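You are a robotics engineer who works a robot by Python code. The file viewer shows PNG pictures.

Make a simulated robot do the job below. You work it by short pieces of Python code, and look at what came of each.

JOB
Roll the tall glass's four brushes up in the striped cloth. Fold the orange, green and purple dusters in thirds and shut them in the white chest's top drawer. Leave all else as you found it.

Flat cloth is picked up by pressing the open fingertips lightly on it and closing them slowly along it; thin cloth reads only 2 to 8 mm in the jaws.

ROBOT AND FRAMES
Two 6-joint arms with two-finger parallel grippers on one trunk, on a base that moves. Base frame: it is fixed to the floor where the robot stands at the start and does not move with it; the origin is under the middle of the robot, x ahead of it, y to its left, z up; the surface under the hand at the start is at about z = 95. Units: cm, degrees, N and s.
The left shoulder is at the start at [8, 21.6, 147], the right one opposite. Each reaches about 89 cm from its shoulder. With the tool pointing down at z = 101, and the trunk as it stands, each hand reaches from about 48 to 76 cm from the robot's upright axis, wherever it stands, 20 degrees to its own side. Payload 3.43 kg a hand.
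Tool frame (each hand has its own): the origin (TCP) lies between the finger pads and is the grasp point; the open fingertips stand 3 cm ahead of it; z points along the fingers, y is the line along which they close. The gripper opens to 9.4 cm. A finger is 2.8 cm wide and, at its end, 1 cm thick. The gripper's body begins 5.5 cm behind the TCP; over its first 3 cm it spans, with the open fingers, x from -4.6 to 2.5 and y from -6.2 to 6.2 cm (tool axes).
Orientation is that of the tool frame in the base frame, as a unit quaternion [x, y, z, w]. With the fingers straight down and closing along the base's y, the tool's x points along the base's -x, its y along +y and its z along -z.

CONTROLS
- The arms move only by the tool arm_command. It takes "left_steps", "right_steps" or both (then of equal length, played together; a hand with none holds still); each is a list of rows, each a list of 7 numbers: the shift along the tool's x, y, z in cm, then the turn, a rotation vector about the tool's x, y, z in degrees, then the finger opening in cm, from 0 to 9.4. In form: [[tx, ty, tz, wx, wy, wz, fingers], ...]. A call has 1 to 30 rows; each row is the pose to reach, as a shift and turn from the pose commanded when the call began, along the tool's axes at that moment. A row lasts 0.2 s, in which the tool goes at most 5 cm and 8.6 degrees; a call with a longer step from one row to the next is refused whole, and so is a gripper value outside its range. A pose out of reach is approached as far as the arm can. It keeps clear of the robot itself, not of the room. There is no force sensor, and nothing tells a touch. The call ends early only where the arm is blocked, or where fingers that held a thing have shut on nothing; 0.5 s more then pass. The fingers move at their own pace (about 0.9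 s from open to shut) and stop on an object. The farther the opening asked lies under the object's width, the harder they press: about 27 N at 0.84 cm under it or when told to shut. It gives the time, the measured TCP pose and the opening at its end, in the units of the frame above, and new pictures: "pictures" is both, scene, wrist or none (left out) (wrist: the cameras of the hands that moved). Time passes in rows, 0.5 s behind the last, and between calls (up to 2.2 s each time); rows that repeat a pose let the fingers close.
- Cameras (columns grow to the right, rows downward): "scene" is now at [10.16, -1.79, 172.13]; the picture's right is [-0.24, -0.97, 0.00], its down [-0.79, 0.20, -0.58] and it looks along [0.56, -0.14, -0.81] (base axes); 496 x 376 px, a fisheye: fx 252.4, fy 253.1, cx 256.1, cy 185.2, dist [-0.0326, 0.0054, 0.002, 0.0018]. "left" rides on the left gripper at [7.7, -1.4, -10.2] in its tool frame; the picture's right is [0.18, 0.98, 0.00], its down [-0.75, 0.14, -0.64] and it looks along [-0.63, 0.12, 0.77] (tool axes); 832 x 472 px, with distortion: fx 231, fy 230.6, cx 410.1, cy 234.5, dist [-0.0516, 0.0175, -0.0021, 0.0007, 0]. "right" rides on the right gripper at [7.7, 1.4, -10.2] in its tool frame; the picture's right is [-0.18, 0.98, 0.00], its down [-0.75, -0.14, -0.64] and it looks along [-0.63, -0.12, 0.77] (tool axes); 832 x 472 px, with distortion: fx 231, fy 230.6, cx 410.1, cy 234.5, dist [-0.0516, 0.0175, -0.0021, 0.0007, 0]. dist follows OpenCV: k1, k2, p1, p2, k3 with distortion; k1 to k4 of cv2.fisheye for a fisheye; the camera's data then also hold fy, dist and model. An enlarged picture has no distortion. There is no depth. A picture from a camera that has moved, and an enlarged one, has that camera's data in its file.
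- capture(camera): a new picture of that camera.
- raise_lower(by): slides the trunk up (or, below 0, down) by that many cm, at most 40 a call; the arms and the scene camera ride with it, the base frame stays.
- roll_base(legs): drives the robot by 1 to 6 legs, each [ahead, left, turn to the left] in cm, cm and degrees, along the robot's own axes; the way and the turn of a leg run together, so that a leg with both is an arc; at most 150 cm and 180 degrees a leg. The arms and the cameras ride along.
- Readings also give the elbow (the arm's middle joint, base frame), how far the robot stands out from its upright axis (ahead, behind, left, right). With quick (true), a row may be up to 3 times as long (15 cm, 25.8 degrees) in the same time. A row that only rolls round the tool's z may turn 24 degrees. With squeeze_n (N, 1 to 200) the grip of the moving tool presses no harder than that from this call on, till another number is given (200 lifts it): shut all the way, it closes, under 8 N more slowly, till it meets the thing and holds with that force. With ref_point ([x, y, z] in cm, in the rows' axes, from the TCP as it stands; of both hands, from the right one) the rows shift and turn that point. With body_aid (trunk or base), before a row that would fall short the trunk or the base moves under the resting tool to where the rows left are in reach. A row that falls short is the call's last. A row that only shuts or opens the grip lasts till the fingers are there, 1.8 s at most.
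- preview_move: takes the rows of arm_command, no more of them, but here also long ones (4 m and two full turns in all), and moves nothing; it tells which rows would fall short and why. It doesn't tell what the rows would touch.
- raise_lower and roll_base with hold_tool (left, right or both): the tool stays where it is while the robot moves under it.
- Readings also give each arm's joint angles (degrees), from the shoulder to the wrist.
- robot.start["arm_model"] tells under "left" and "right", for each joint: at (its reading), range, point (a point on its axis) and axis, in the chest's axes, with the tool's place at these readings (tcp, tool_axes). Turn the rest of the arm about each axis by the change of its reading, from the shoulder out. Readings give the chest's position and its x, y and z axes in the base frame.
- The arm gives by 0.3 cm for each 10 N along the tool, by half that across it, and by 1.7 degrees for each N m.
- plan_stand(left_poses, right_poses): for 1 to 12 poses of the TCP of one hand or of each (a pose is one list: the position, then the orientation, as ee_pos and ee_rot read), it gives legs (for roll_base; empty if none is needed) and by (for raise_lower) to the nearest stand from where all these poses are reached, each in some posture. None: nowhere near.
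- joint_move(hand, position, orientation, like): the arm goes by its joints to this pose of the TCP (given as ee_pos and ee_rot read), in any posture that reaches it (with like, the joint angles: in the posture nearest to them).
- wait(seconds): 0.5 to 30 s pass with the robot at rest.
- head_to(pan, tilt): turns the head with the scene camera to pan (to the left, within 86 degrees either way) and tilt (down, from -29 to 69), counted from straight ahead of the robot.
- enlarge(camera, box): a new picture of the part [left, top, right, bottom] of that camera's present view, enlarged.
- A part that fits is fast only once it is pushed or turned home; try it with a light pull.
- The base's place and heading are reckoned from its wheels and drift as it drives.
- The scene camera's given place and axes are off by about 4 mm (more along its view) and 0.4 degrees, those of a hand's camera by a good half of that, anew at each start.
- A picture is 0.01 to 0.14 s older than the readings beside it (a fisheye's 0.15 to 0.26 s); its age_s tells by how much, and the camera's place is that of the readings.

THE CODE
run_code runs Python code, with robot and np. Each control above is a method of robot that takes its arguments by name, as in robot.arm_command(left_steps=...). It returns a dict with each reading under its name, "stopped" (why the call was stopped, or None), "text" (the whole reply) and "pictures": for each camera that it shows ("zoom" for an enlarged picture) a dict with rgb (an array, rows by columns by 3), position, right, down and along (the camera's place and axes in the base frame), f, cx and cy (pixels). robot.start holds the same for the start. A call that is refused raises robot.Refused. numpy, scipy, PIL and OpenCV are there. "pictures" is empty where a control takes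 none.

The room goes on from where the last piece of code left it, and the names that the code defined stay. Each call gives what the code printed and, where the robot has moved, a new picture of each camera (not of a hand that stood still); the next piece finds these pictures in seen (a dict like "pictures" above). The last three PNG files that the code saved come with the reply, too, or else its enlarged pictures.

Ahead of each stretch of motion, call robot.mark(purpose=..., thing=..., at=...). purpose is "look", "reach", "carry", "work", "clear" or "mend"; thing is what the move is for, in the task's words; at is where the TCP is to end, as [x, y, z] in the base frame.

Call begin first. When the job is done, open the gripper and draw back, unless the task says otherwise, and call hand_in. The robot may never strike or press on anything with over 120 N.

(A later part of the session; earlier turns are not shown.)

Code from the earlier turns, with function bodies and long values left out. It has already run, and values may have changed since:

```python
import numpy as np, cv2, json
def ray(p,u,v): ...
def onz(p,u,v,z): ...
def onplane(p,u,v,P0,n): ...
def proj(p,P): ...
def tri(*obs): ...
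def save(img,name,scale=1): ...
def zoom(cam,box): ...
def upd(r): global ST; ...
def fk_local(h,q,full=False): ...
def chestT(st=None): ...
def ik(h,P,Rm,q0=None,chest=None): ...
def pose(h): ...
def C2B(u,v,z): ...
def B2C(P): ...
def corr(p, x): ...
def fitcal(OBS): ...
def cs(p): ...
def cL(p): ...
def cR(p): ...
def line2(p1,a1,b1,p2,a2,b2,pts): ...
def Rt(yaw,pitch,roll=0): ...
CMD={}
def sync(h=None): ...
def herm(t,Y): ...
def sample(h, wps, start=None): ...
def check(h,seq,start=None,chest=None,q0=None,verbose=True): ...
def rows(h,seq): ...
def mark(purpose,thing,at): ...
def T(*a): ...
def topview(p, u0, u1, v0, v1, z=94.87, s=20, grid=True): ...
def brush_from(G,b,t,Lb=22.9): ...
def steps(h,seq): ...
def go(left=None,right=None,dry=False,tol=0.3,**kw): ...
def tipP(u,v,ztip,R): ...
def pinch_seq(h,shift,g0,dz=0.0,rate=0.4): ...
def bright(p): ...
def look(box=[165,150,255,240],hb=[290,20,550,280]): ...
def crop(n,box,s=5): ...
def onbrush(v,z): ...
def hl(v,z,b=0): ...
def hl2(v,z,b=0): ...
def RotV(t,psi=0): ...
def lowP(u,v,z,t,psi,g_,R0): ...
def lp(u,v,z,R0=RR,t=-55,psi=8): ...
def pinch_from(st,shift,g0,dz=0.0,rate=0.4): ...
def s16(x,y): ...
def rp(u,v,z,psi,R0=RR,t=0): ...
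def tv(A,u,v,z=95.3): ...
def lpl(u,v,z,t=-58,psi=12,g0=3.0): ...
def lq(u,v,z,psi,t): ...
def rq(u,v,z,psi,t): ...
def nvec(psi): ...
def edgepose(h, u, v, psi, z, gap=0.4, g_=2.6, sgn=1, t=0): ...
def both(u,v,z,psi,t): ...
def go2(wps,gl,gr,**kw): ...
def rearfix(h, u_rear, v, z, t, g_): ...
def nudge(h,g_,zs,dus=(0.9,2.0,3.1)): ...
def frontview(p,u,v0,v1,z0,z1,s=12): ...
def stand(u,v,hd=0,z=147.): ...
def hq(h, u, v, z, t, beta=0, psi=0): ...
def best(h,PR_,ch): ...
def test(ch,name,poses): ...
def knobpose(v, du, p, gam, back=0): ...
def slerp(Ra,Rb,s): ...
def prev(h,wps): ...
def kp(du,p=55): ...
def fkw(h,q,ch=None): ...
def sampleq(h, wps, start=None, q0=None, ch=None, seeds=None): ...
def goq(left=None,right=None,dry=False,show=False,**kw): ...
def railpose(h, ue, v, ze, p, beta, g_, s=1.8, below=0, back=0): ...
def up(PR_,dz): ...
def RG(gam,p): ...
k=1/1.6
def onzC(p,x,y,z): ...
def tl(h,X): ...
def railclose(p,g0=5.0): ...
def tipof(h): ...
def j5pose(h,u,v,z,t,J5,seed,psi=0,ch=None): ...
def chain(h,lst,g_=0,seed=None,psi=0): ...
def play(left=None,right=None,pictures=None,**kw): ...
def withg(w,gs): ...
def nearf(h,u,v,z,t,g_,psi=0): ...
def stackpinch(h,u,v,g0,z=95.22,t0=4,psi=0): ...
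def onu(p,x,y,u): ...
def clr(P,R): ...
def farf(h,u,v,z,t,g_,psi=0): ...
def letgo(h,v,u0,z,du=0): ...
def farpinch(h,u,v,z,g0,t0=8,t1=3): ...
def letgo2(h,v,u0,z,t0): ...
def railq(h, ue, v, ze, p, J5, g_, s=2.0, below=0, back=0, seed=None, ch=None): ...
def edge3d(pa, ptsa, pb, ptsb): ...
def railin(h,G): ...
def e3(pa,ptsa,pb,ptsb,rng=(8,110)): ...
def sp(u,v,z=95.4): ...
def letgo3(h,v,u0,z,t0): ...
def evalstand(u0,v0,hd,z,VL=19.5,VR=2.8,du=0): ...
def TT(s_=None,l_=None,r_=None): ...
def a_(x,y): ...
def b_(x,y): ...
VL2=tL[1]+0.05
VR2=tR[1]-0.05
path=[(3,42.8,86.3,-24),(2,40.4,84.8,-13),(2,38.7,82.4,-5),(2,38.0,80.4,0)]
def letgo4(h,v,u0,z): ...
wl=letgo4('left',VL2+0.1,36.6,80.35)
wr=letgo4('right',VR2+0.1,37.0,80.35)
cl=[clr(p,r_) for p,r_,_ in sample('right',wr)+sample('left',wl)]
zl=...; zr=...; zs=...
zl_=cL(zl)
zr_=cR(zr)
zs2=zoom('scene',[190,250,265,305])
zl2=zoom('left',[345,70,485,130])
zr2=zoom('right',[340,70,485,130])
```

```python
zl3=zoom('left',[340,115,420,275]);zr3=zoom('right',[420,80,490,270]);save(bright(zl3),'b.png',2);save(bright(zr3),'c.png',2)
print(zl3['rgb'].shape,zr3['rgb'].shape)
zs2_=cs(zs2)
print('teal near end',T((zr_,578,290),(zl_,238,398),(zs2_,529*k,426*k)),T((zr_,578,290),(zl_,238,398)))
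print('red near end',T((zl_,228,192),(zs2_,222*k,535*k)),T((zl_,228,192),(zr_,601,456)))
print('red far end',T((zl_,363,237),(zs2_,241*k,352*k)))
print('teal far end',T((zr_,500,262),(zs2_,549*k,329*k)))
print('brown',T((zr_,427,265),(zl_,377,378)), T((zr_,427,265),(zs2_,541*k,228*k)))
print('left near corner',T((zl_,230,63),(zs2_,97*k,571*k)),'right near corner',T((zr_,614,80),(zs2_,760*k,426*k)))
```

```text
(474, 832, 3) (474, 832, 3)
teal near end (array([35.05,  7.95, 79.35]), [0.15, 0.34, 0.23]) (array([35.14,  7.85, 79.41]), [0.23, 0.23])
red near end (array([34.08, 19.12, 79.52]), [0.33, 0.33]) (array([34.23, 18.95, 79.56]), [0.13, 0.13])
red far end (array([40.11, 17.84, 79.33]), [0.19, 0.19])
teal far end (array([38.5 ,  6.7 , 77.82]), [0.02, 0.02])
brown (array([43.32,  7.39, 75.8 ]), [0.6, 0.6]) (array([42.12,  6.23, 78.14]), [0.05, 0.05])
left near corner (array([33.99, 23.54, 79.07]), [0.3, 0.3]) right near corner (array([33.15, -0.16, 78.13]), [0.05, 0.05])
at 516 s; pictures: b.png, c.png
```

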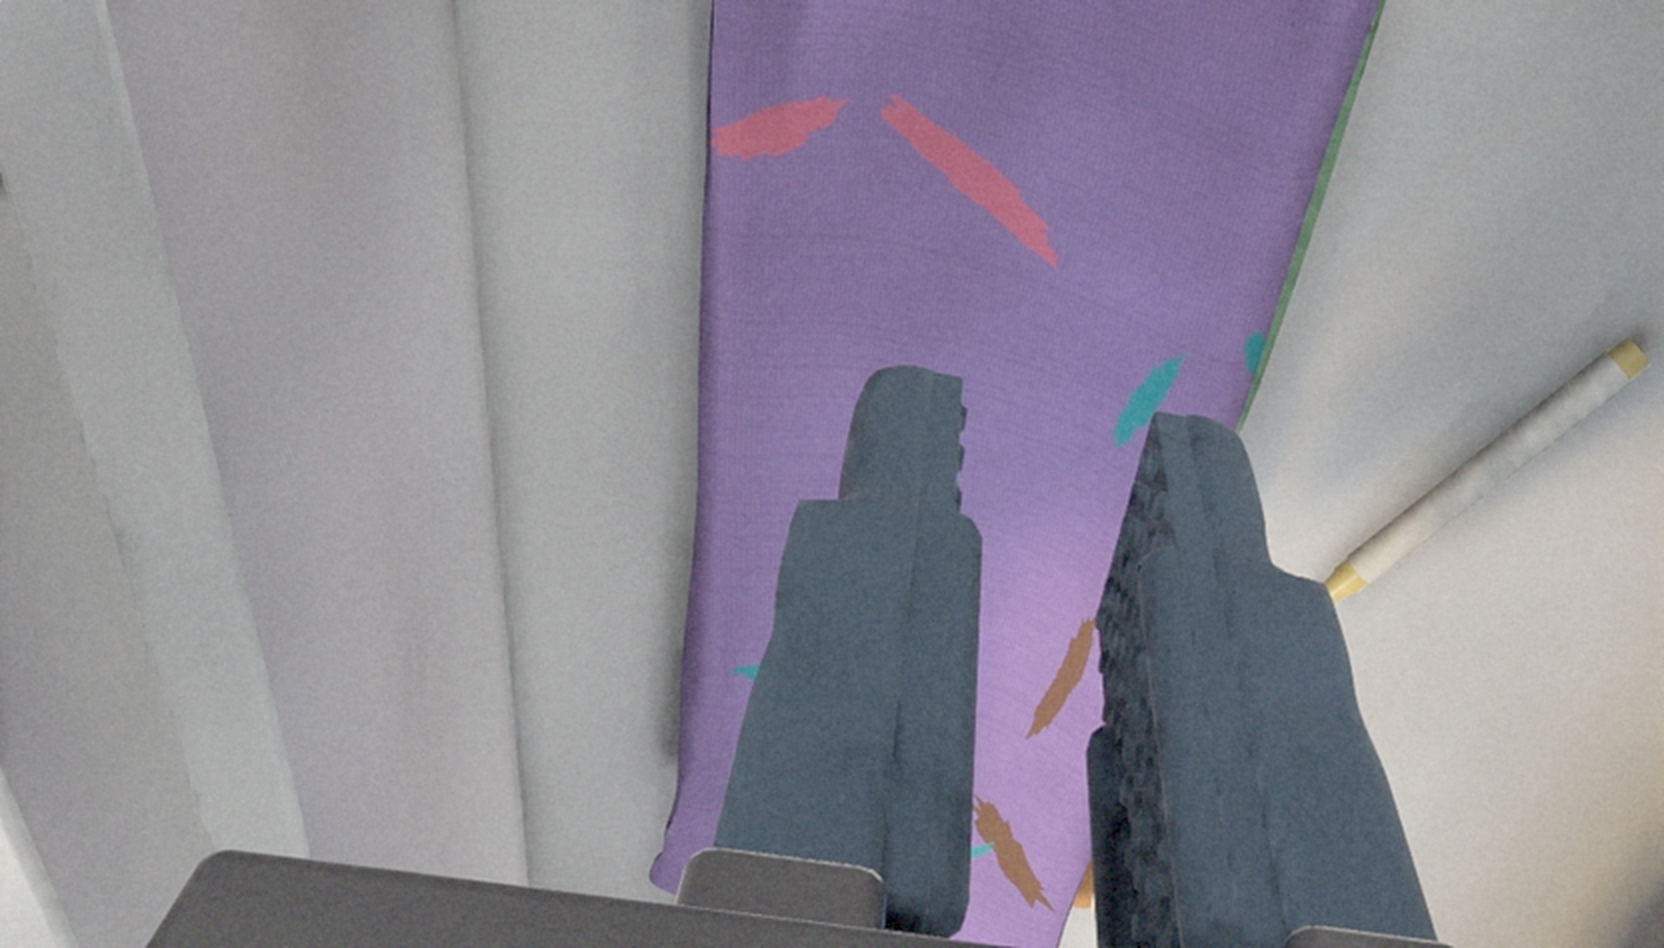

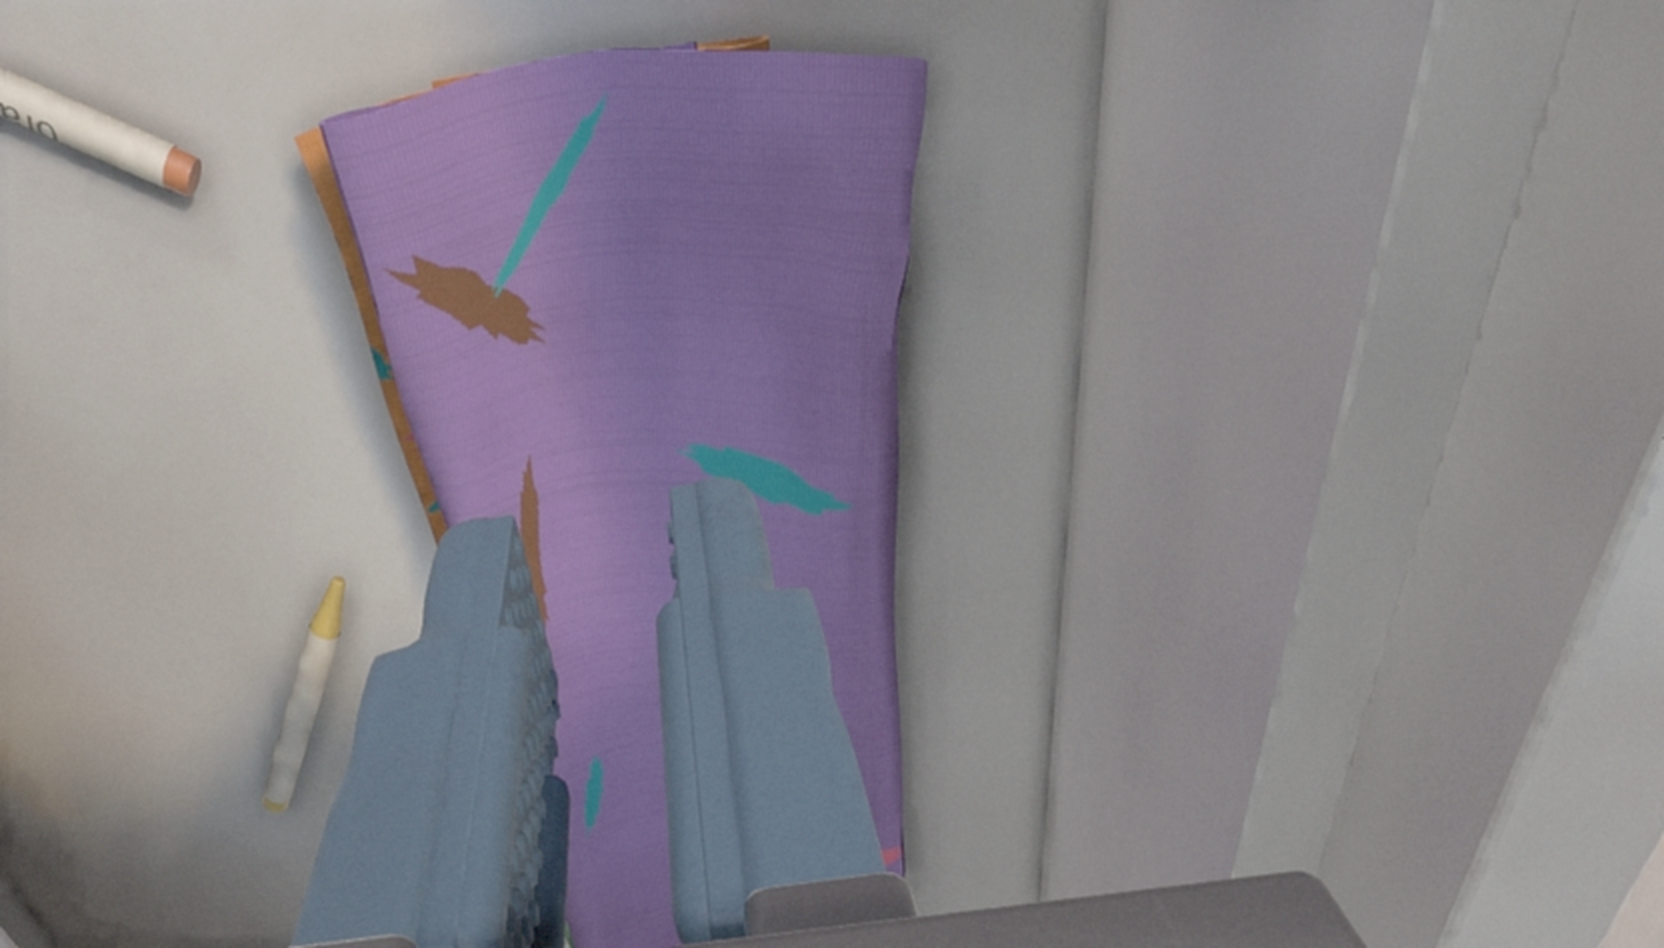

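```python
pl0=robot.capture(camera='left')['pictures']['left'];pl=cL(pl0)
P,R=pose('left')
for x,y in [(275,260),(243,318),(248,326),(565,293),(597,349),(590,355),(228,345),(155,471),(612,372),(662,471)]:
    o,d=ray(pl,x,y);o=R.T@(o-P);d=R.T@d
    print((x,y),[(o+d*(xx-o[0])/d[0]).round(2).tolist() for xx in (2.5,2.0)])
save(bright(pl0),'b.png',1.5)
zs3=zoom('scene',[215,275,275,325]);save(bright(zs3),'a.png',1.6)
```

```text
(275, 260) [[2.5, -4.27, -5.77], [2.0, -4.55, -5.35]]
(243, 318) [[2.5, -4.22, -7.5], [2.0, -4.48, -7.25]]
(248, 326) [[2.5, -4.03, -7.66], [2.0, -4.28, -7.43]]
(565, 293) [[2.5, 4.55, -5.69], [2.0, 5.14, -5.27]]
(597, 349) [[2.5, 4.49, -7.49], [2.0, 5.08, -7.24]]
(590, 355) [[2.5, 4.16, -7.66], [2.0, 4.71, -7.43]]
(228, 345) [[2.5, -4.2, -8.08], [2.0, -4.47, -7.89]]
(155, 471) [[2.5, -4.14, -9.78], [2.0, -4.4, -9.76]]
(612, 372) [[2.5, 4.52, -8.05], [2.0, 5.11, -7.85]]
(662, 471) [[2.5, 4.22, -9.69], [2.0, 4.78, -9.66]]
at 516 s; pictures: b.png, a.png
```

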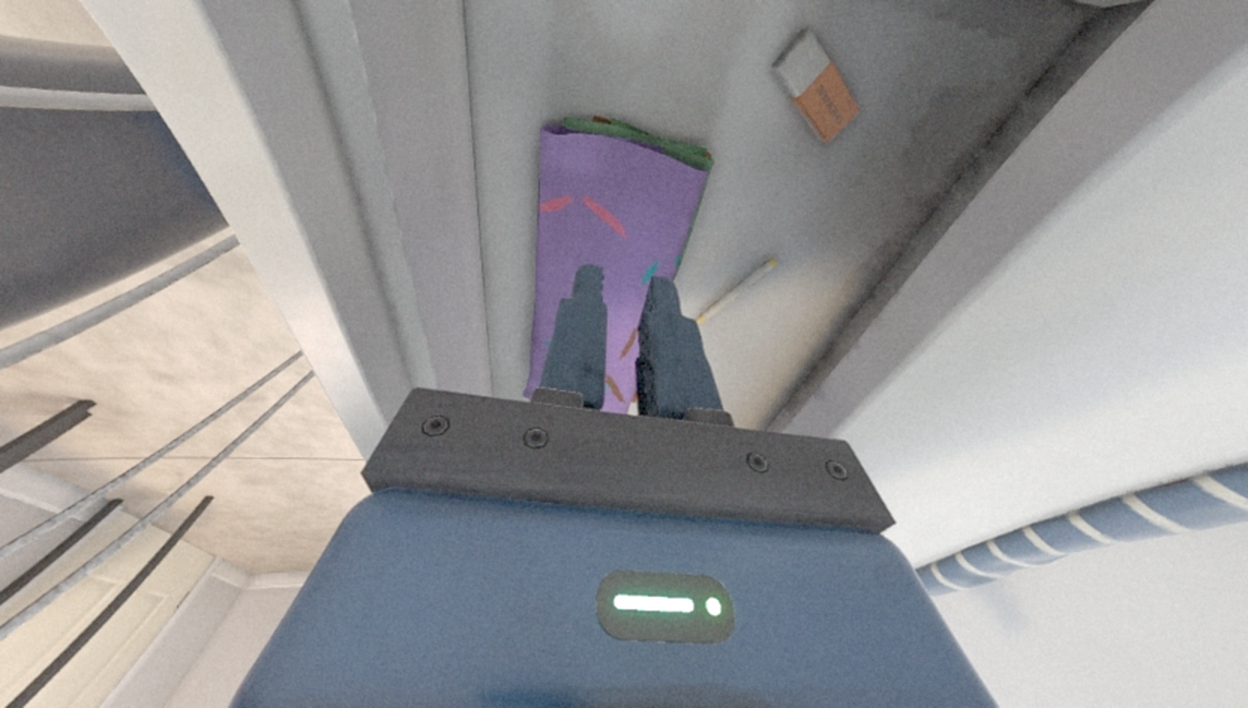

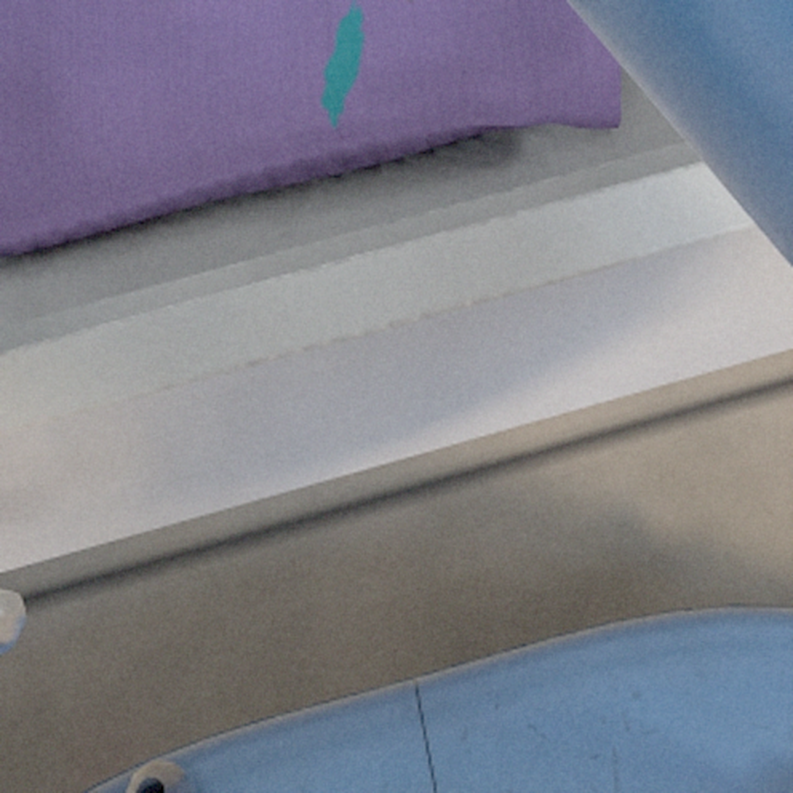

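```python
def clr2(P,R):
    pts=[]
    for s0,s1,hw in ((8.5,15,4.6),(15,20,4.7)):
        for s in np.arange(s0,s1+.01,0.5):
            for y in (-hw,hw):
                for x in (-4.6,2.5): pts.append(B2C(P+R@[x,y,3-s]))
    c=B2C(P-20.5*R[:,2]);pts+= [c+5.4*np.array([np.cos(a),0,np.sin(a)]) for a in np.linspace(0,6.28,24)]
    pts=np.array(pts)
    def box(u0,u1,z0,z1):
        du=np.maximum(u0-pts[:,0],pts[:,0]-u1);dz=np.maximum(z0-pts[:,2],pts[:,2]-z1)
        return np.where((du<0)&(dz<0),np.maximum(du,dz),np.hypot(np.maximum(du,0),np.maximum(dz,0))).min()
    return round(box(47.1,93,92.5,95),1),round(min(box(26.6,28.6,72,92.4),box(28,30,72,90)),1)
VLm,VRm=19.5,4.2;fL,fR=35.85,35.4;tLm,tRm=8,10
wl=[(4,*farf('left',fL+0.1,VLm,81.8,tLm,2.4),2.4),(4,*farf('left',fL,VLm,78.35,tLm,2.4),2.4)]
wr=[(4,*farf('right',fR+0.1,VRm,81.8,tRm,2.4),2.4),(4,*farf('right',fR,VRm,78.3,tRm,2.4),2.4)]
cl=[clr2(p,r_) for p,r_,_ in sample('right',wr)+sample('left',wl)];print(np.array(cl).T)
if np.min(cl)>=0.9:
    mark('mend','purple duster',wr[-1][1])
    r=go(left=wl,right=wr)
    zs=zoom('scene',[180,225,290,305]);save(topview(cs(zs),28,56,-10,32,z=79.0,s=20),'a.png')
    zl=zoom('left',[330,90,490,240]);zr=zoom('right',[320,90,480,240]);save(bright(zl),'b.png');save(bright(zr),'c.png')
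```

```text
[[5.6 5.8 5.9 5.6 5.5 5.3 5.2 5.1 5.9 5.9 6.  5.7 5.6 5.5 5.4 5.3]
 [5.8 4.3 3.  1.7 1.2 1.2 1.2 1.2 5.6 4.1 3.  1.7 1.3 1.3 1.3 1.3]]
left tip [34.74 19.15 78.55] err [ 0.06 -0.34  0.03] rot err [-0.32  0.17  0.11] grip 2.41 q [-21.  -7.  92.   4. -92. -68.]
right tip [34.29  3.99 78.53] err [ 0.04 -0.2   0.03] rot err [-0.31 -0.3  -0.14] grip 2.26 q [-29.  -3.  88.   5. -93. -61.]
at 518 s; pictures: scene, right, left, a.png, b.png, c.png
```

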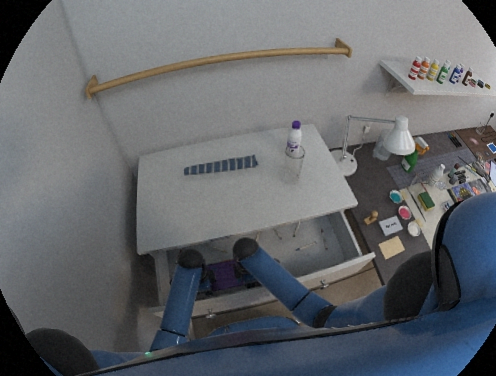

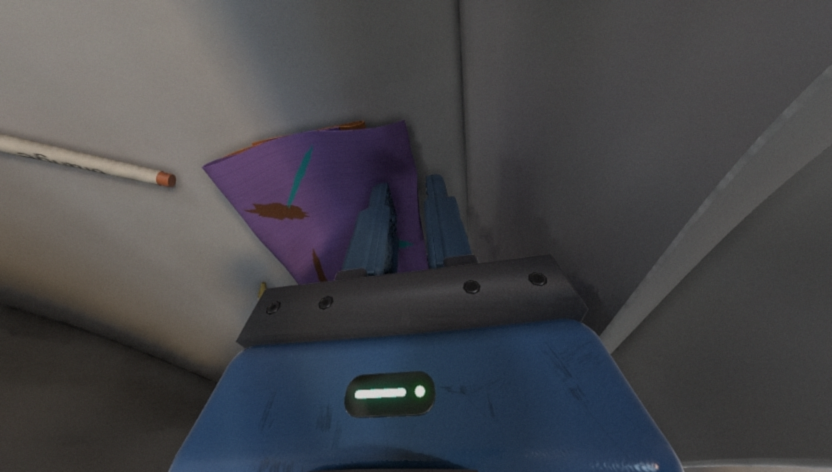

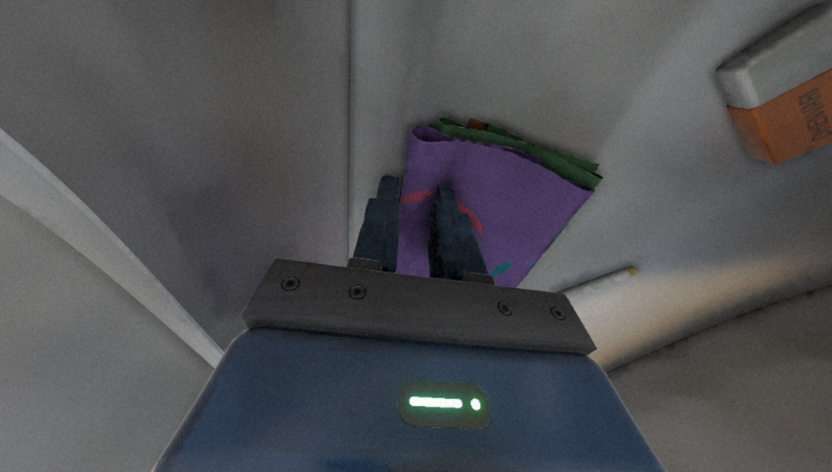

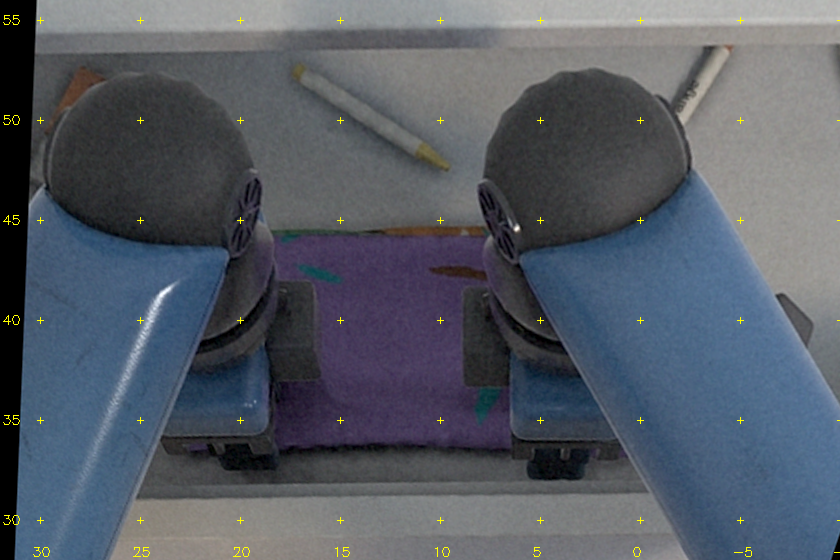

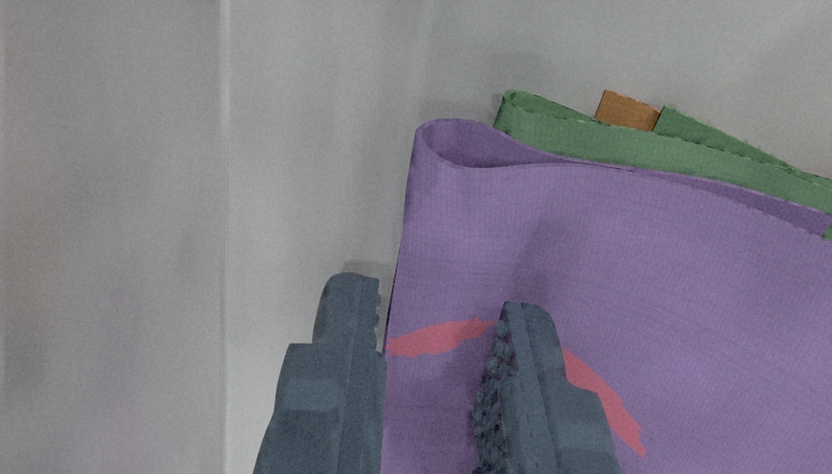

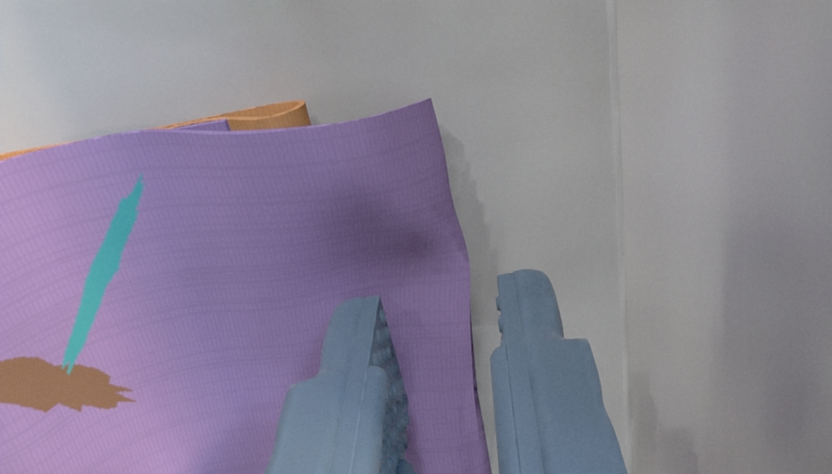

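```python
mark('mend','purple duster',CMD['right'][0])
r=play(left=farpinch('left',fL,VLm,78.3,2.4,t0=8,t1=4),right=farpinch('right',fR,VRm,78.2,2.4,t0=10,t1=6))
zs=zoom('scene',[180,225,290,305]);save(topview(cs(zs),28,56,-10,32,z=79.0,s=20),'a.png')
zl=zoom('left',[330,90,490,240]);zr=zoom('right',[320,90,480,240]);save(bright(zl),'b.png');save(bright(zr),'c.png')
```

```text
left tip [35.5  19.11 78.38] err [ 0.02 -0.39  0.06] rot err [-0.03 -0.06  0.13] grip 0.07 q [-22.  -8.  94.   2. -88. -68.]
right tip [34.99  4.01 78.21] err [-0.03 -0.17 -0.02] rot err [-0.4  -0.11 -0.08] grip 0.0 q [-30.  -5.  90.   3. -90. -60.]
at 519 s; pictures: scene, right, left, a.png, b.png, c.png
```

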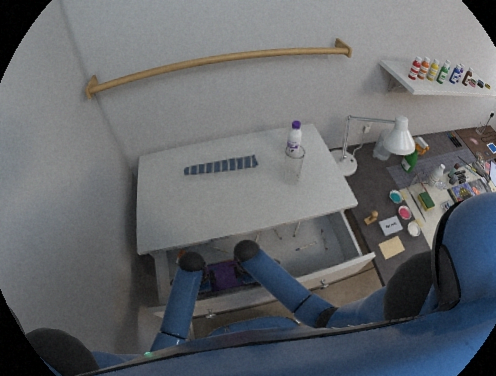

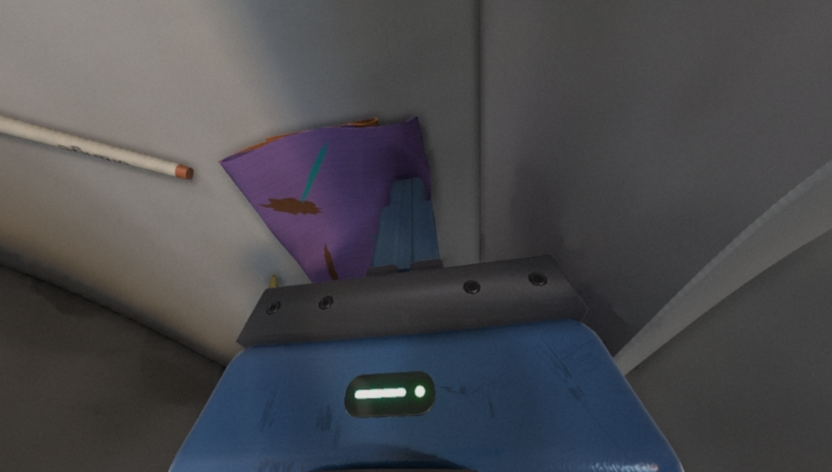

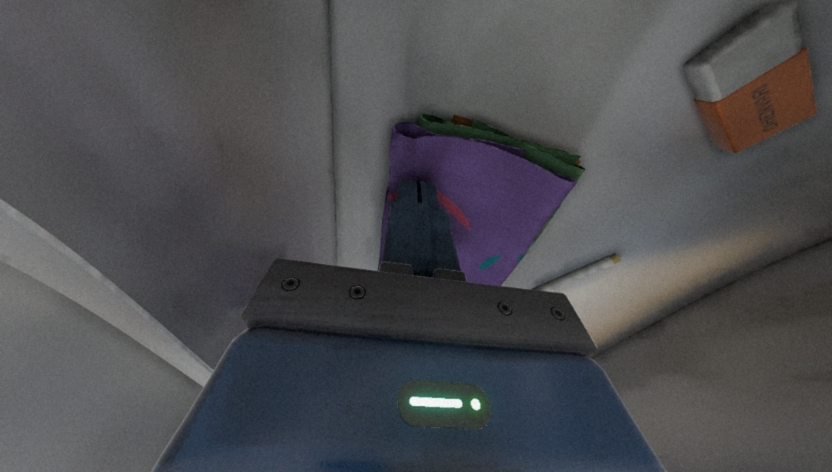

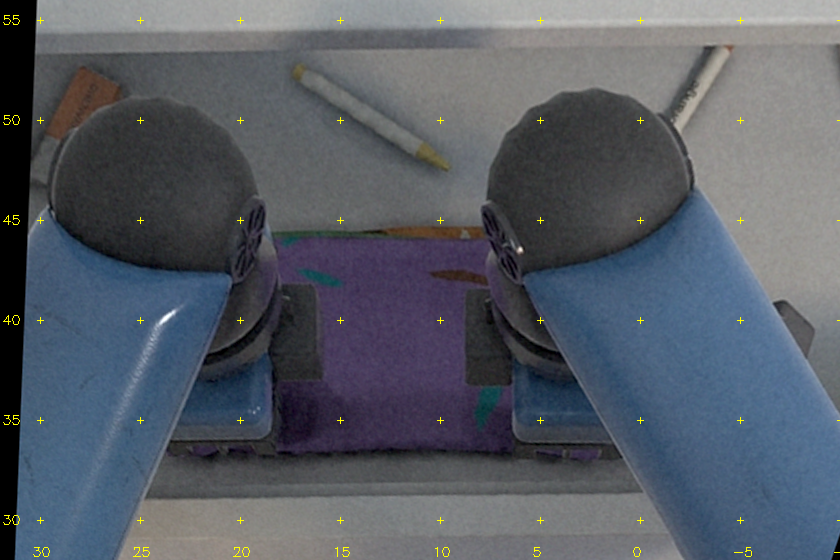

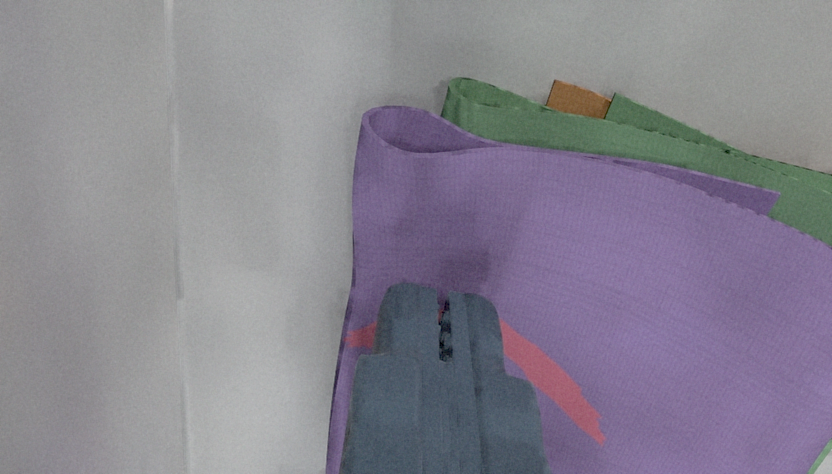

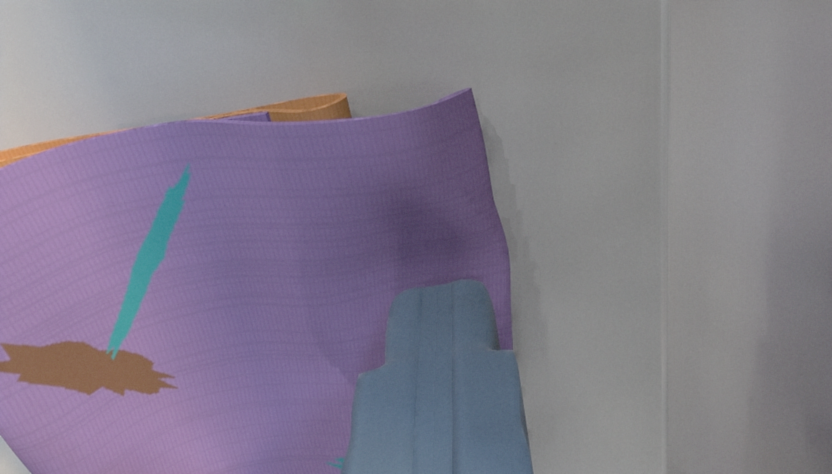

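```python
print(tipof('left'),tipof('right'),CMD['left'][2],CMD['right'][2])
pl0=robot.capture(camera='left')['pictures']['left'];pr0=robot.capture(camera='right')['pictures']['right']
pl=cL(pl0);pr=cR(pr0)
print('floor line L',[onzC(pl,x,y,77.0).round(2).tolist() for x,y in [(329,20),(330,120),(335,240)]])
print('floor line R',[onzC(pr,x,y,77.0).round(2).tolist() for x,y in [(478,20),(480,120),(481,240)]])
save(bright(pl0),'b.png',1.5);save(bright(pr0),'c.png',1.5)
print(B2C(pl['position']),B2C(pr['position']))
```

```text
[35.45 19.5  78.32] [35.    4.2  78.23] 0.0 0.0
floor line L [[29.93, 26.91, 77.0], [29.86, 22.37, 77.0], [29.97, 12.55, 77.0]]
floor line R [[29.92, -4.11, 77.0], [29.82, 0.5, 77.0], [29.67, 10.43, 77.0]]
[34.89 26.94 91.36] [34.8  -3.88 91.5 ]
at 519 s; pictures: b.png, c.png
```

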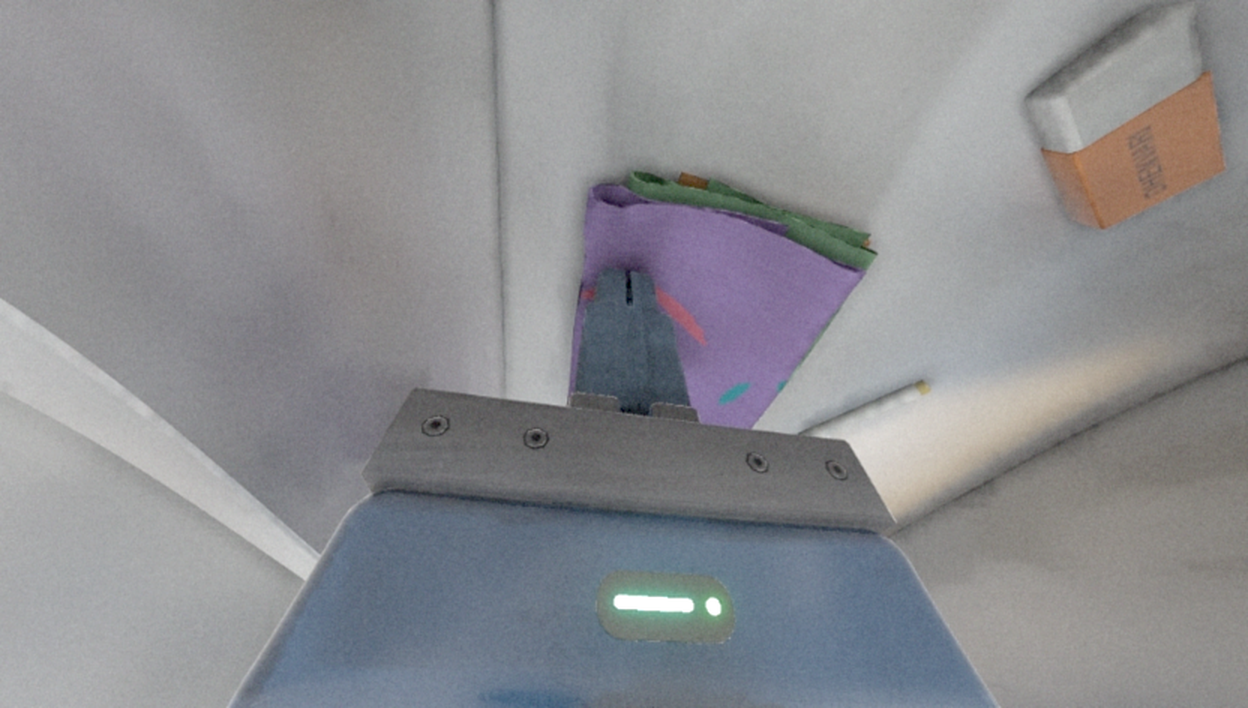

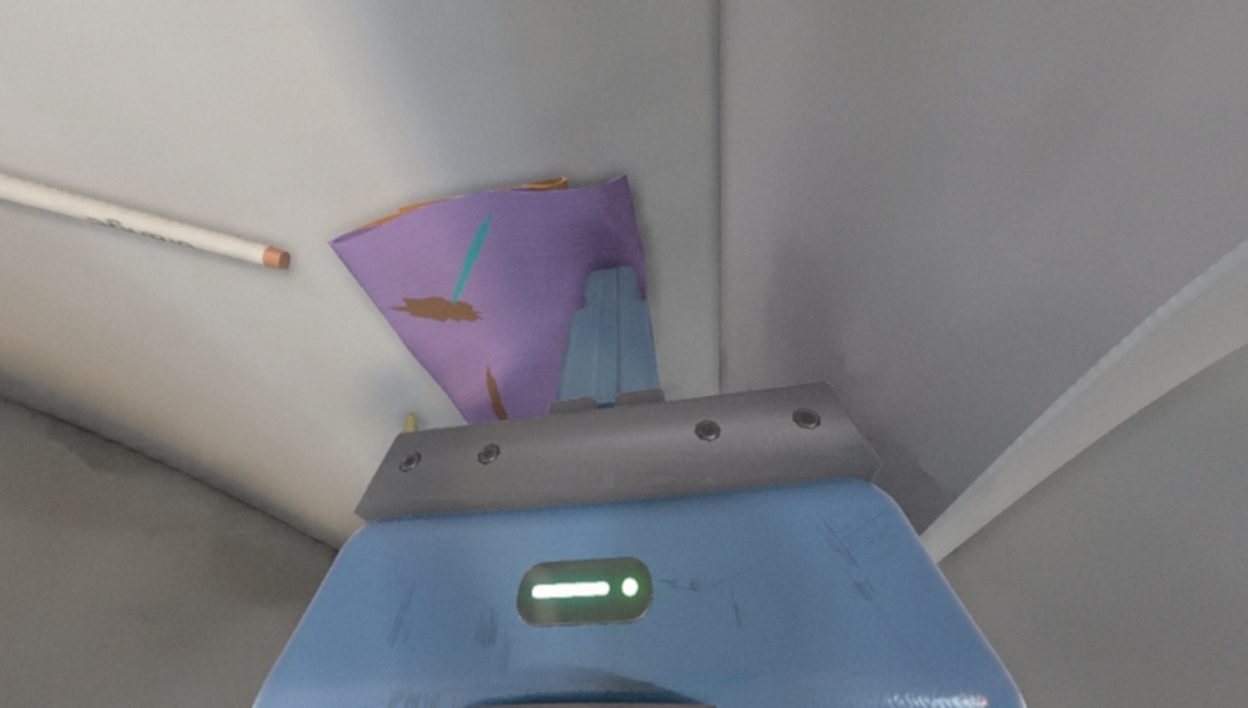

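```python
wl=[(2,*lq(35.5,VLm,79.3,0,3),1.3),(2,*lq(35.6,VLm,80.4,0,1),2.8),(3,*lq(35.6,VLm,80.4,0,0),4.8)]
wr=[(2,*rq(35.1,VRm,79.3,0,4),1.3),(2,*rq(35.3,VRm+0.3,80.4,0,1),2.8),(3,*rq(35.3,VRm+0.5,80.4,0,0),4.8)]
cl=[clr2(p,r_) for p,r_,_ in sample('right',wr)+sample('left',wl)];print(np.array(cl).T)
if np.min(cl)>=0.65:
    mark('mend','purple duster',wr[-1][1])
    r=go(left=wl,right=wr)
    zs=zoom('scene',[180,225,290,305]);save(topview(cs(zs),28,56,-10,32,z=79.0,s=20),'a.png')
    zl=zoom('left',[330,90,530,270]);zr=zoom('right',[290,90,490,270]);save(bright(zl),'b.png');save(bright(zr),'c.png')
```

```text
[[5.8 6.2 6.6 6.8 7.  7.1 7.1 5.9 6.1 6.3 6.5 6.7 6.8 6.8]
 [1.2 1.1 1.  0.8 0.8 0.7 0.7 1.4 1.3 1.2 1.1 1.1 1.  1. ]]
left tip [35.7  19.13 80.4 ] err [ 0.06 -0.36  0.  ] rot err [-0.3  -0.19  0.09] grip 4.85 q [-23. -11. 100.   1. -88. -67.]
right tip [35.27  4.47 80.39] err [-0.04 -0.21 -0.01] rot err [-0.43 -0.03 -0.07] grip 4.81 q [-33.  -8.  97.   0. -89. -57.]
at 521 s; pictures: scene, right, left, a.png, b.png, c.png
```

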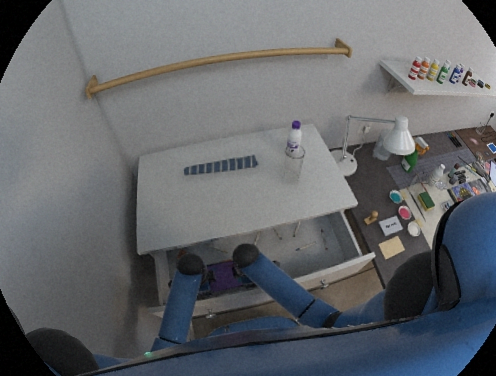

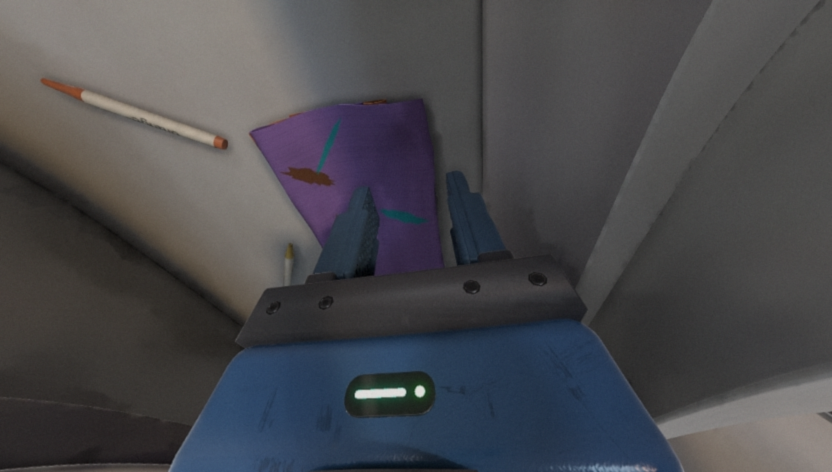

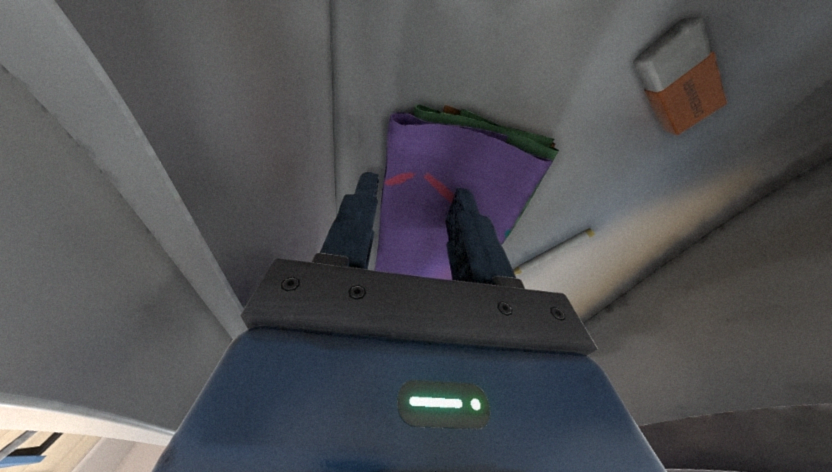

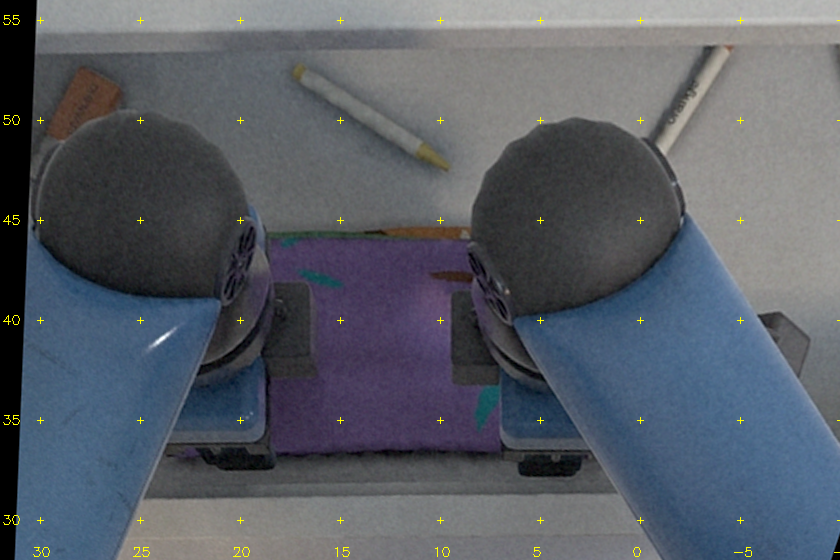

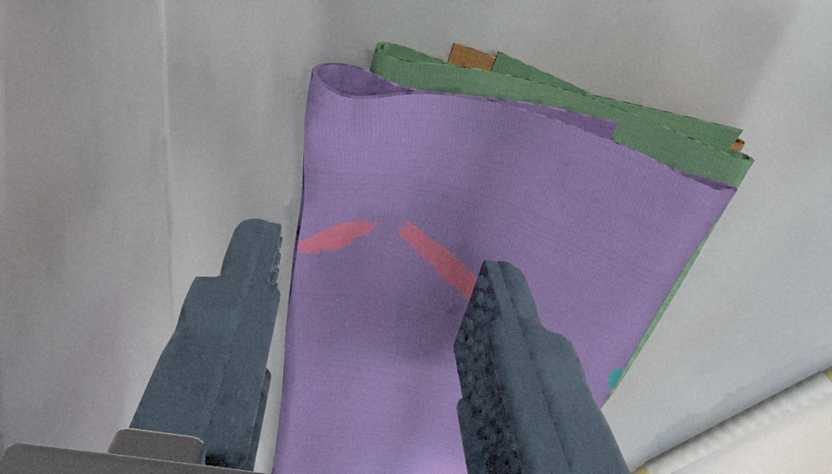

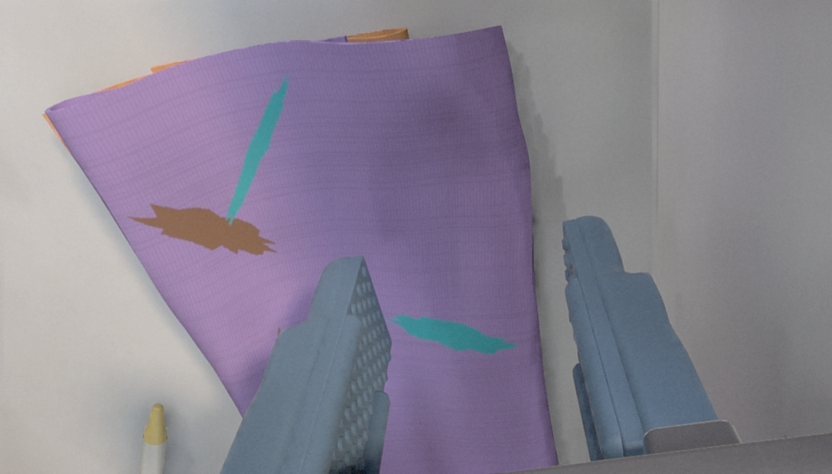

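```python
zl4=cL(zl);zr4=cR(zr)
for z in (78.2,78.9): print(z,[onzC(zl4,x,y,z)[:2].round(2).tolist() for x,y in [(310,80),(303,190),(297,250),(288,330)]],[onzC(zr4,x,y,z)[:2].round(2).tolist() for x,y in [(501,27),(527,160),(533,250),(540,340)]])
print('teal',T((zr4,517,345),(zr_,578,290)),T((zr4,392,317),(zr_,500,262)),'red',T((zl4,299,248),(zl_,228,193)),T((zl4,377,224),(zl_,281,175)))
wl=[(4,*lq(35.6,VLm,78.55,0,0),4.8)];wr=[(4,*rq(35.3,VRm+0.5,78.55,0,0),4.8)]
mark('mend','purple duster',wr[-1][1])
r=go(left=wl,right=wr)
zs=zoom('scene',[180,225,290,305]);save(topview(cs(zs),28,56,-10,32,z=79.0,s=20),'a.png')
zl=zoom('left',[330,90,530,270]);zr=zoom('right',[290,90,490,270]);save(bright(zl),'b.png');save(bright(zr),'c.png')
```

```text
78.2 [[33.64, 22.98], [33.81, 20.29], [33.86, 18.5], [33.9, 15.66]] [[33.51, -0.71], [33.3, 2.39], [33.44, 4.99], [33.59, 8.23]]
78.9 [[33.67, 23.17], [33.82, 20.6], [33.87, 18.9], [33.91, 16.18]] [[33.51, -0.83], [33.31, 2.13], [33.45, 4.61], [33.6, 7.7]]
teal (array([34.62,  9.68, 76.25]), [0.21, 0.21]) (array([38.56,  7.33, 76.72]), [0.14, 0.14]) red (array([34.07, 17.94, 77.  ]), [0.19, 0.19]) (array([36.4 , 18.65, 75.83]), [0.22, 0.22])
left tip [35.73 19.12 78.59] err [ 0.09 -0.38  0.04] rot err [-0.3  -0.19  0.09] grip 4.85 q [-23. -10.  96.   1. -85. -67.]
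right tip [35.32  4.5  78.58] err [-0.   -0.18  0.03] rot err [-0.44 -0.19 -0.24] grip 4.81 q [-33.  -7.  93.   0. -85. -57.]
at 522 s; pictures: scene, right, left, a.png, b.png, c.png
```

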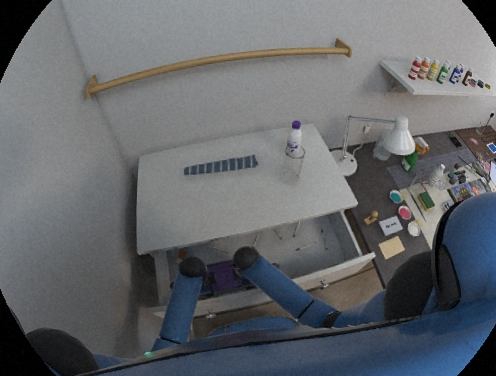

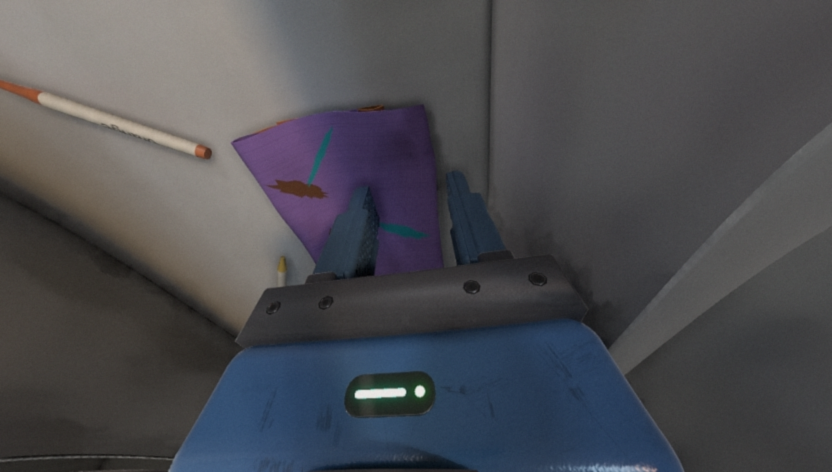

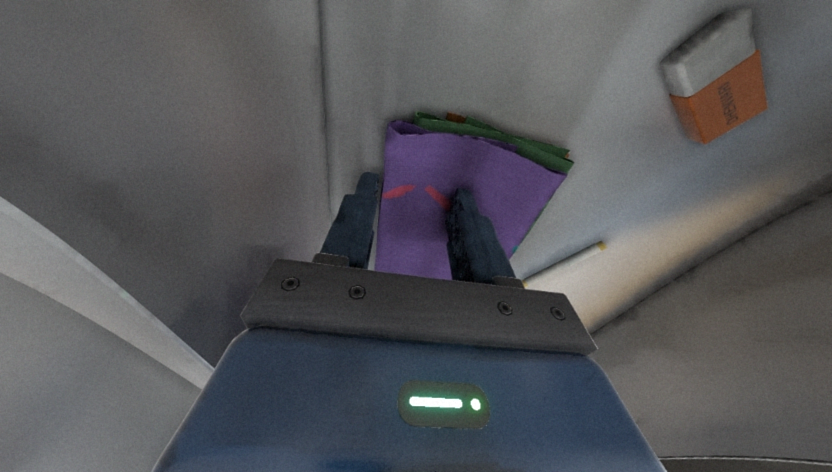

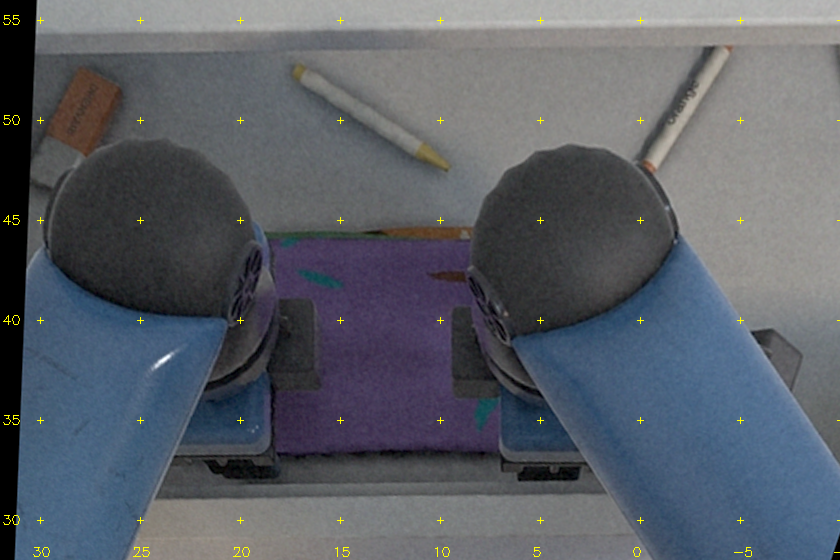

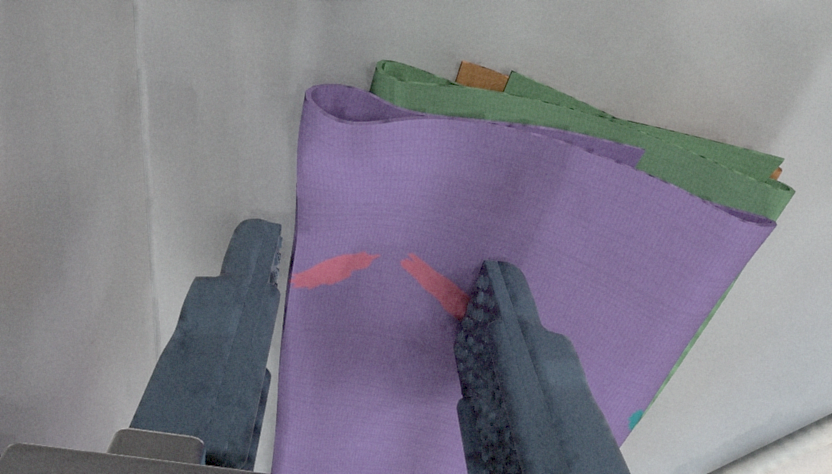

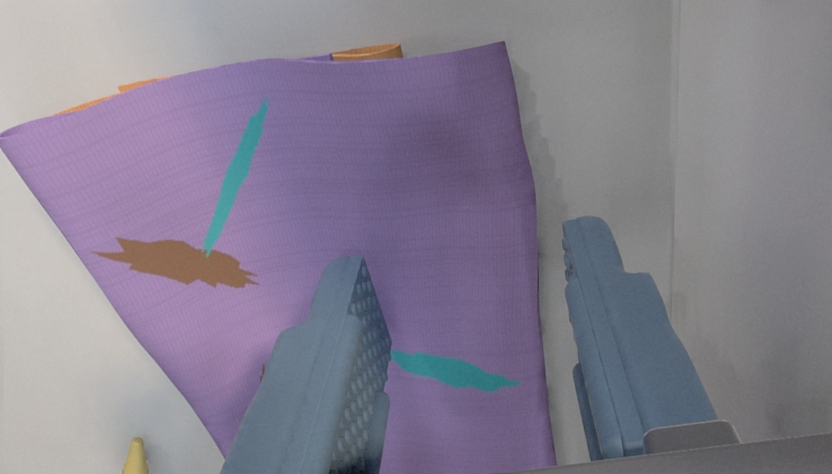

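```python
zl5=cL(zl);zr5=cR(zr)
def feat(pa,pb,x,y,w=22):
    A=cv2.cvtColor(pa['rgb'],cv2.COLOR_RGB2LAB)[...,1:].astype(np.float32);B=cv2.cvtColor(pb['rgb'],cv2.COLOR_RGB2LAB)[...,1:].astype(np.float32)
    best=None;o,d=ray(pa,x,y)
    ys,xs=np.mgrid[-w:w+1,-w:w+1];px=np.stack([xs.ravel()+x,ys.ravel()+y],1).astype(float)
    D=(px[:,0:1]-pa['cx'])/pa['f']*np.array(pa['right'])+(px[:,1:2]-pa['cy'])/pa['f']*np.array(pa['down'])+np.array(pa['along'])
    a=A[ys+y,xs+x].reshape(-1,2);a=a-a.mean(0)
    for z in np.arange(75.5,81,0.05):
        X=o+D*((z-o[2])/D[:,2:3]);q=proj(pb,X).astype(np.float32).reshape(2*w+1,2*w+1,2)
        b=cv2.remap(B,q[...,0],q[...,1],cv2.INTER_LINEAR).reshape(-1,2);b=b-b.mean(0)
        sc_=(a*b).sum()/np.sqrt((a*a).sum()*(b*b).sum())
        if best is None or sc_>best[0]:best=(sc_,z)
    return onzC(pa,x,y,best[1]).round(2),round(float(best[0]),3)
for x,y in [(325,240),(365,230),(420,238),(600,122),(470,55),(722,190)]: print('L',feat(zl4,zl5,x,y))
for x,y in [(500,343),(425,322),(270,100),(250,240),(160,220),(370,36)]: print('R',feat(zr4,zr5,x,y,20))
```

```text
L (array([34.57, 19.23, 78.7 ]), 0.986)
L (array([35.61, 19.57, 78.4 ]), 0.981)
L (array([37.26, 19.32, 77.8 ]), 0.978)
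L (array([40.51, 23.49, 78.7 ]), 0.987)
L (array([37.29, 24.06, 77.55]), 0.974)
L (array([43.47, 22.88, 79.9 ]), 0.982)
R (array([34.82,  7.48, 79.05]), 0.992)
R (array([36.96,  6.5 , 78.75]), 0.995)
R (array([39.03, -0.34, 78.85]), 0.997)
R (array([41.07,  2.98, 78.7 ]), 0.995)
R (array([42.46,  1.57, 79.85]), 0.994)
R (array([36.25, -1.27, 79.45]), 0.986)
at 522 s; pictures: none, as the robot has not moved
```

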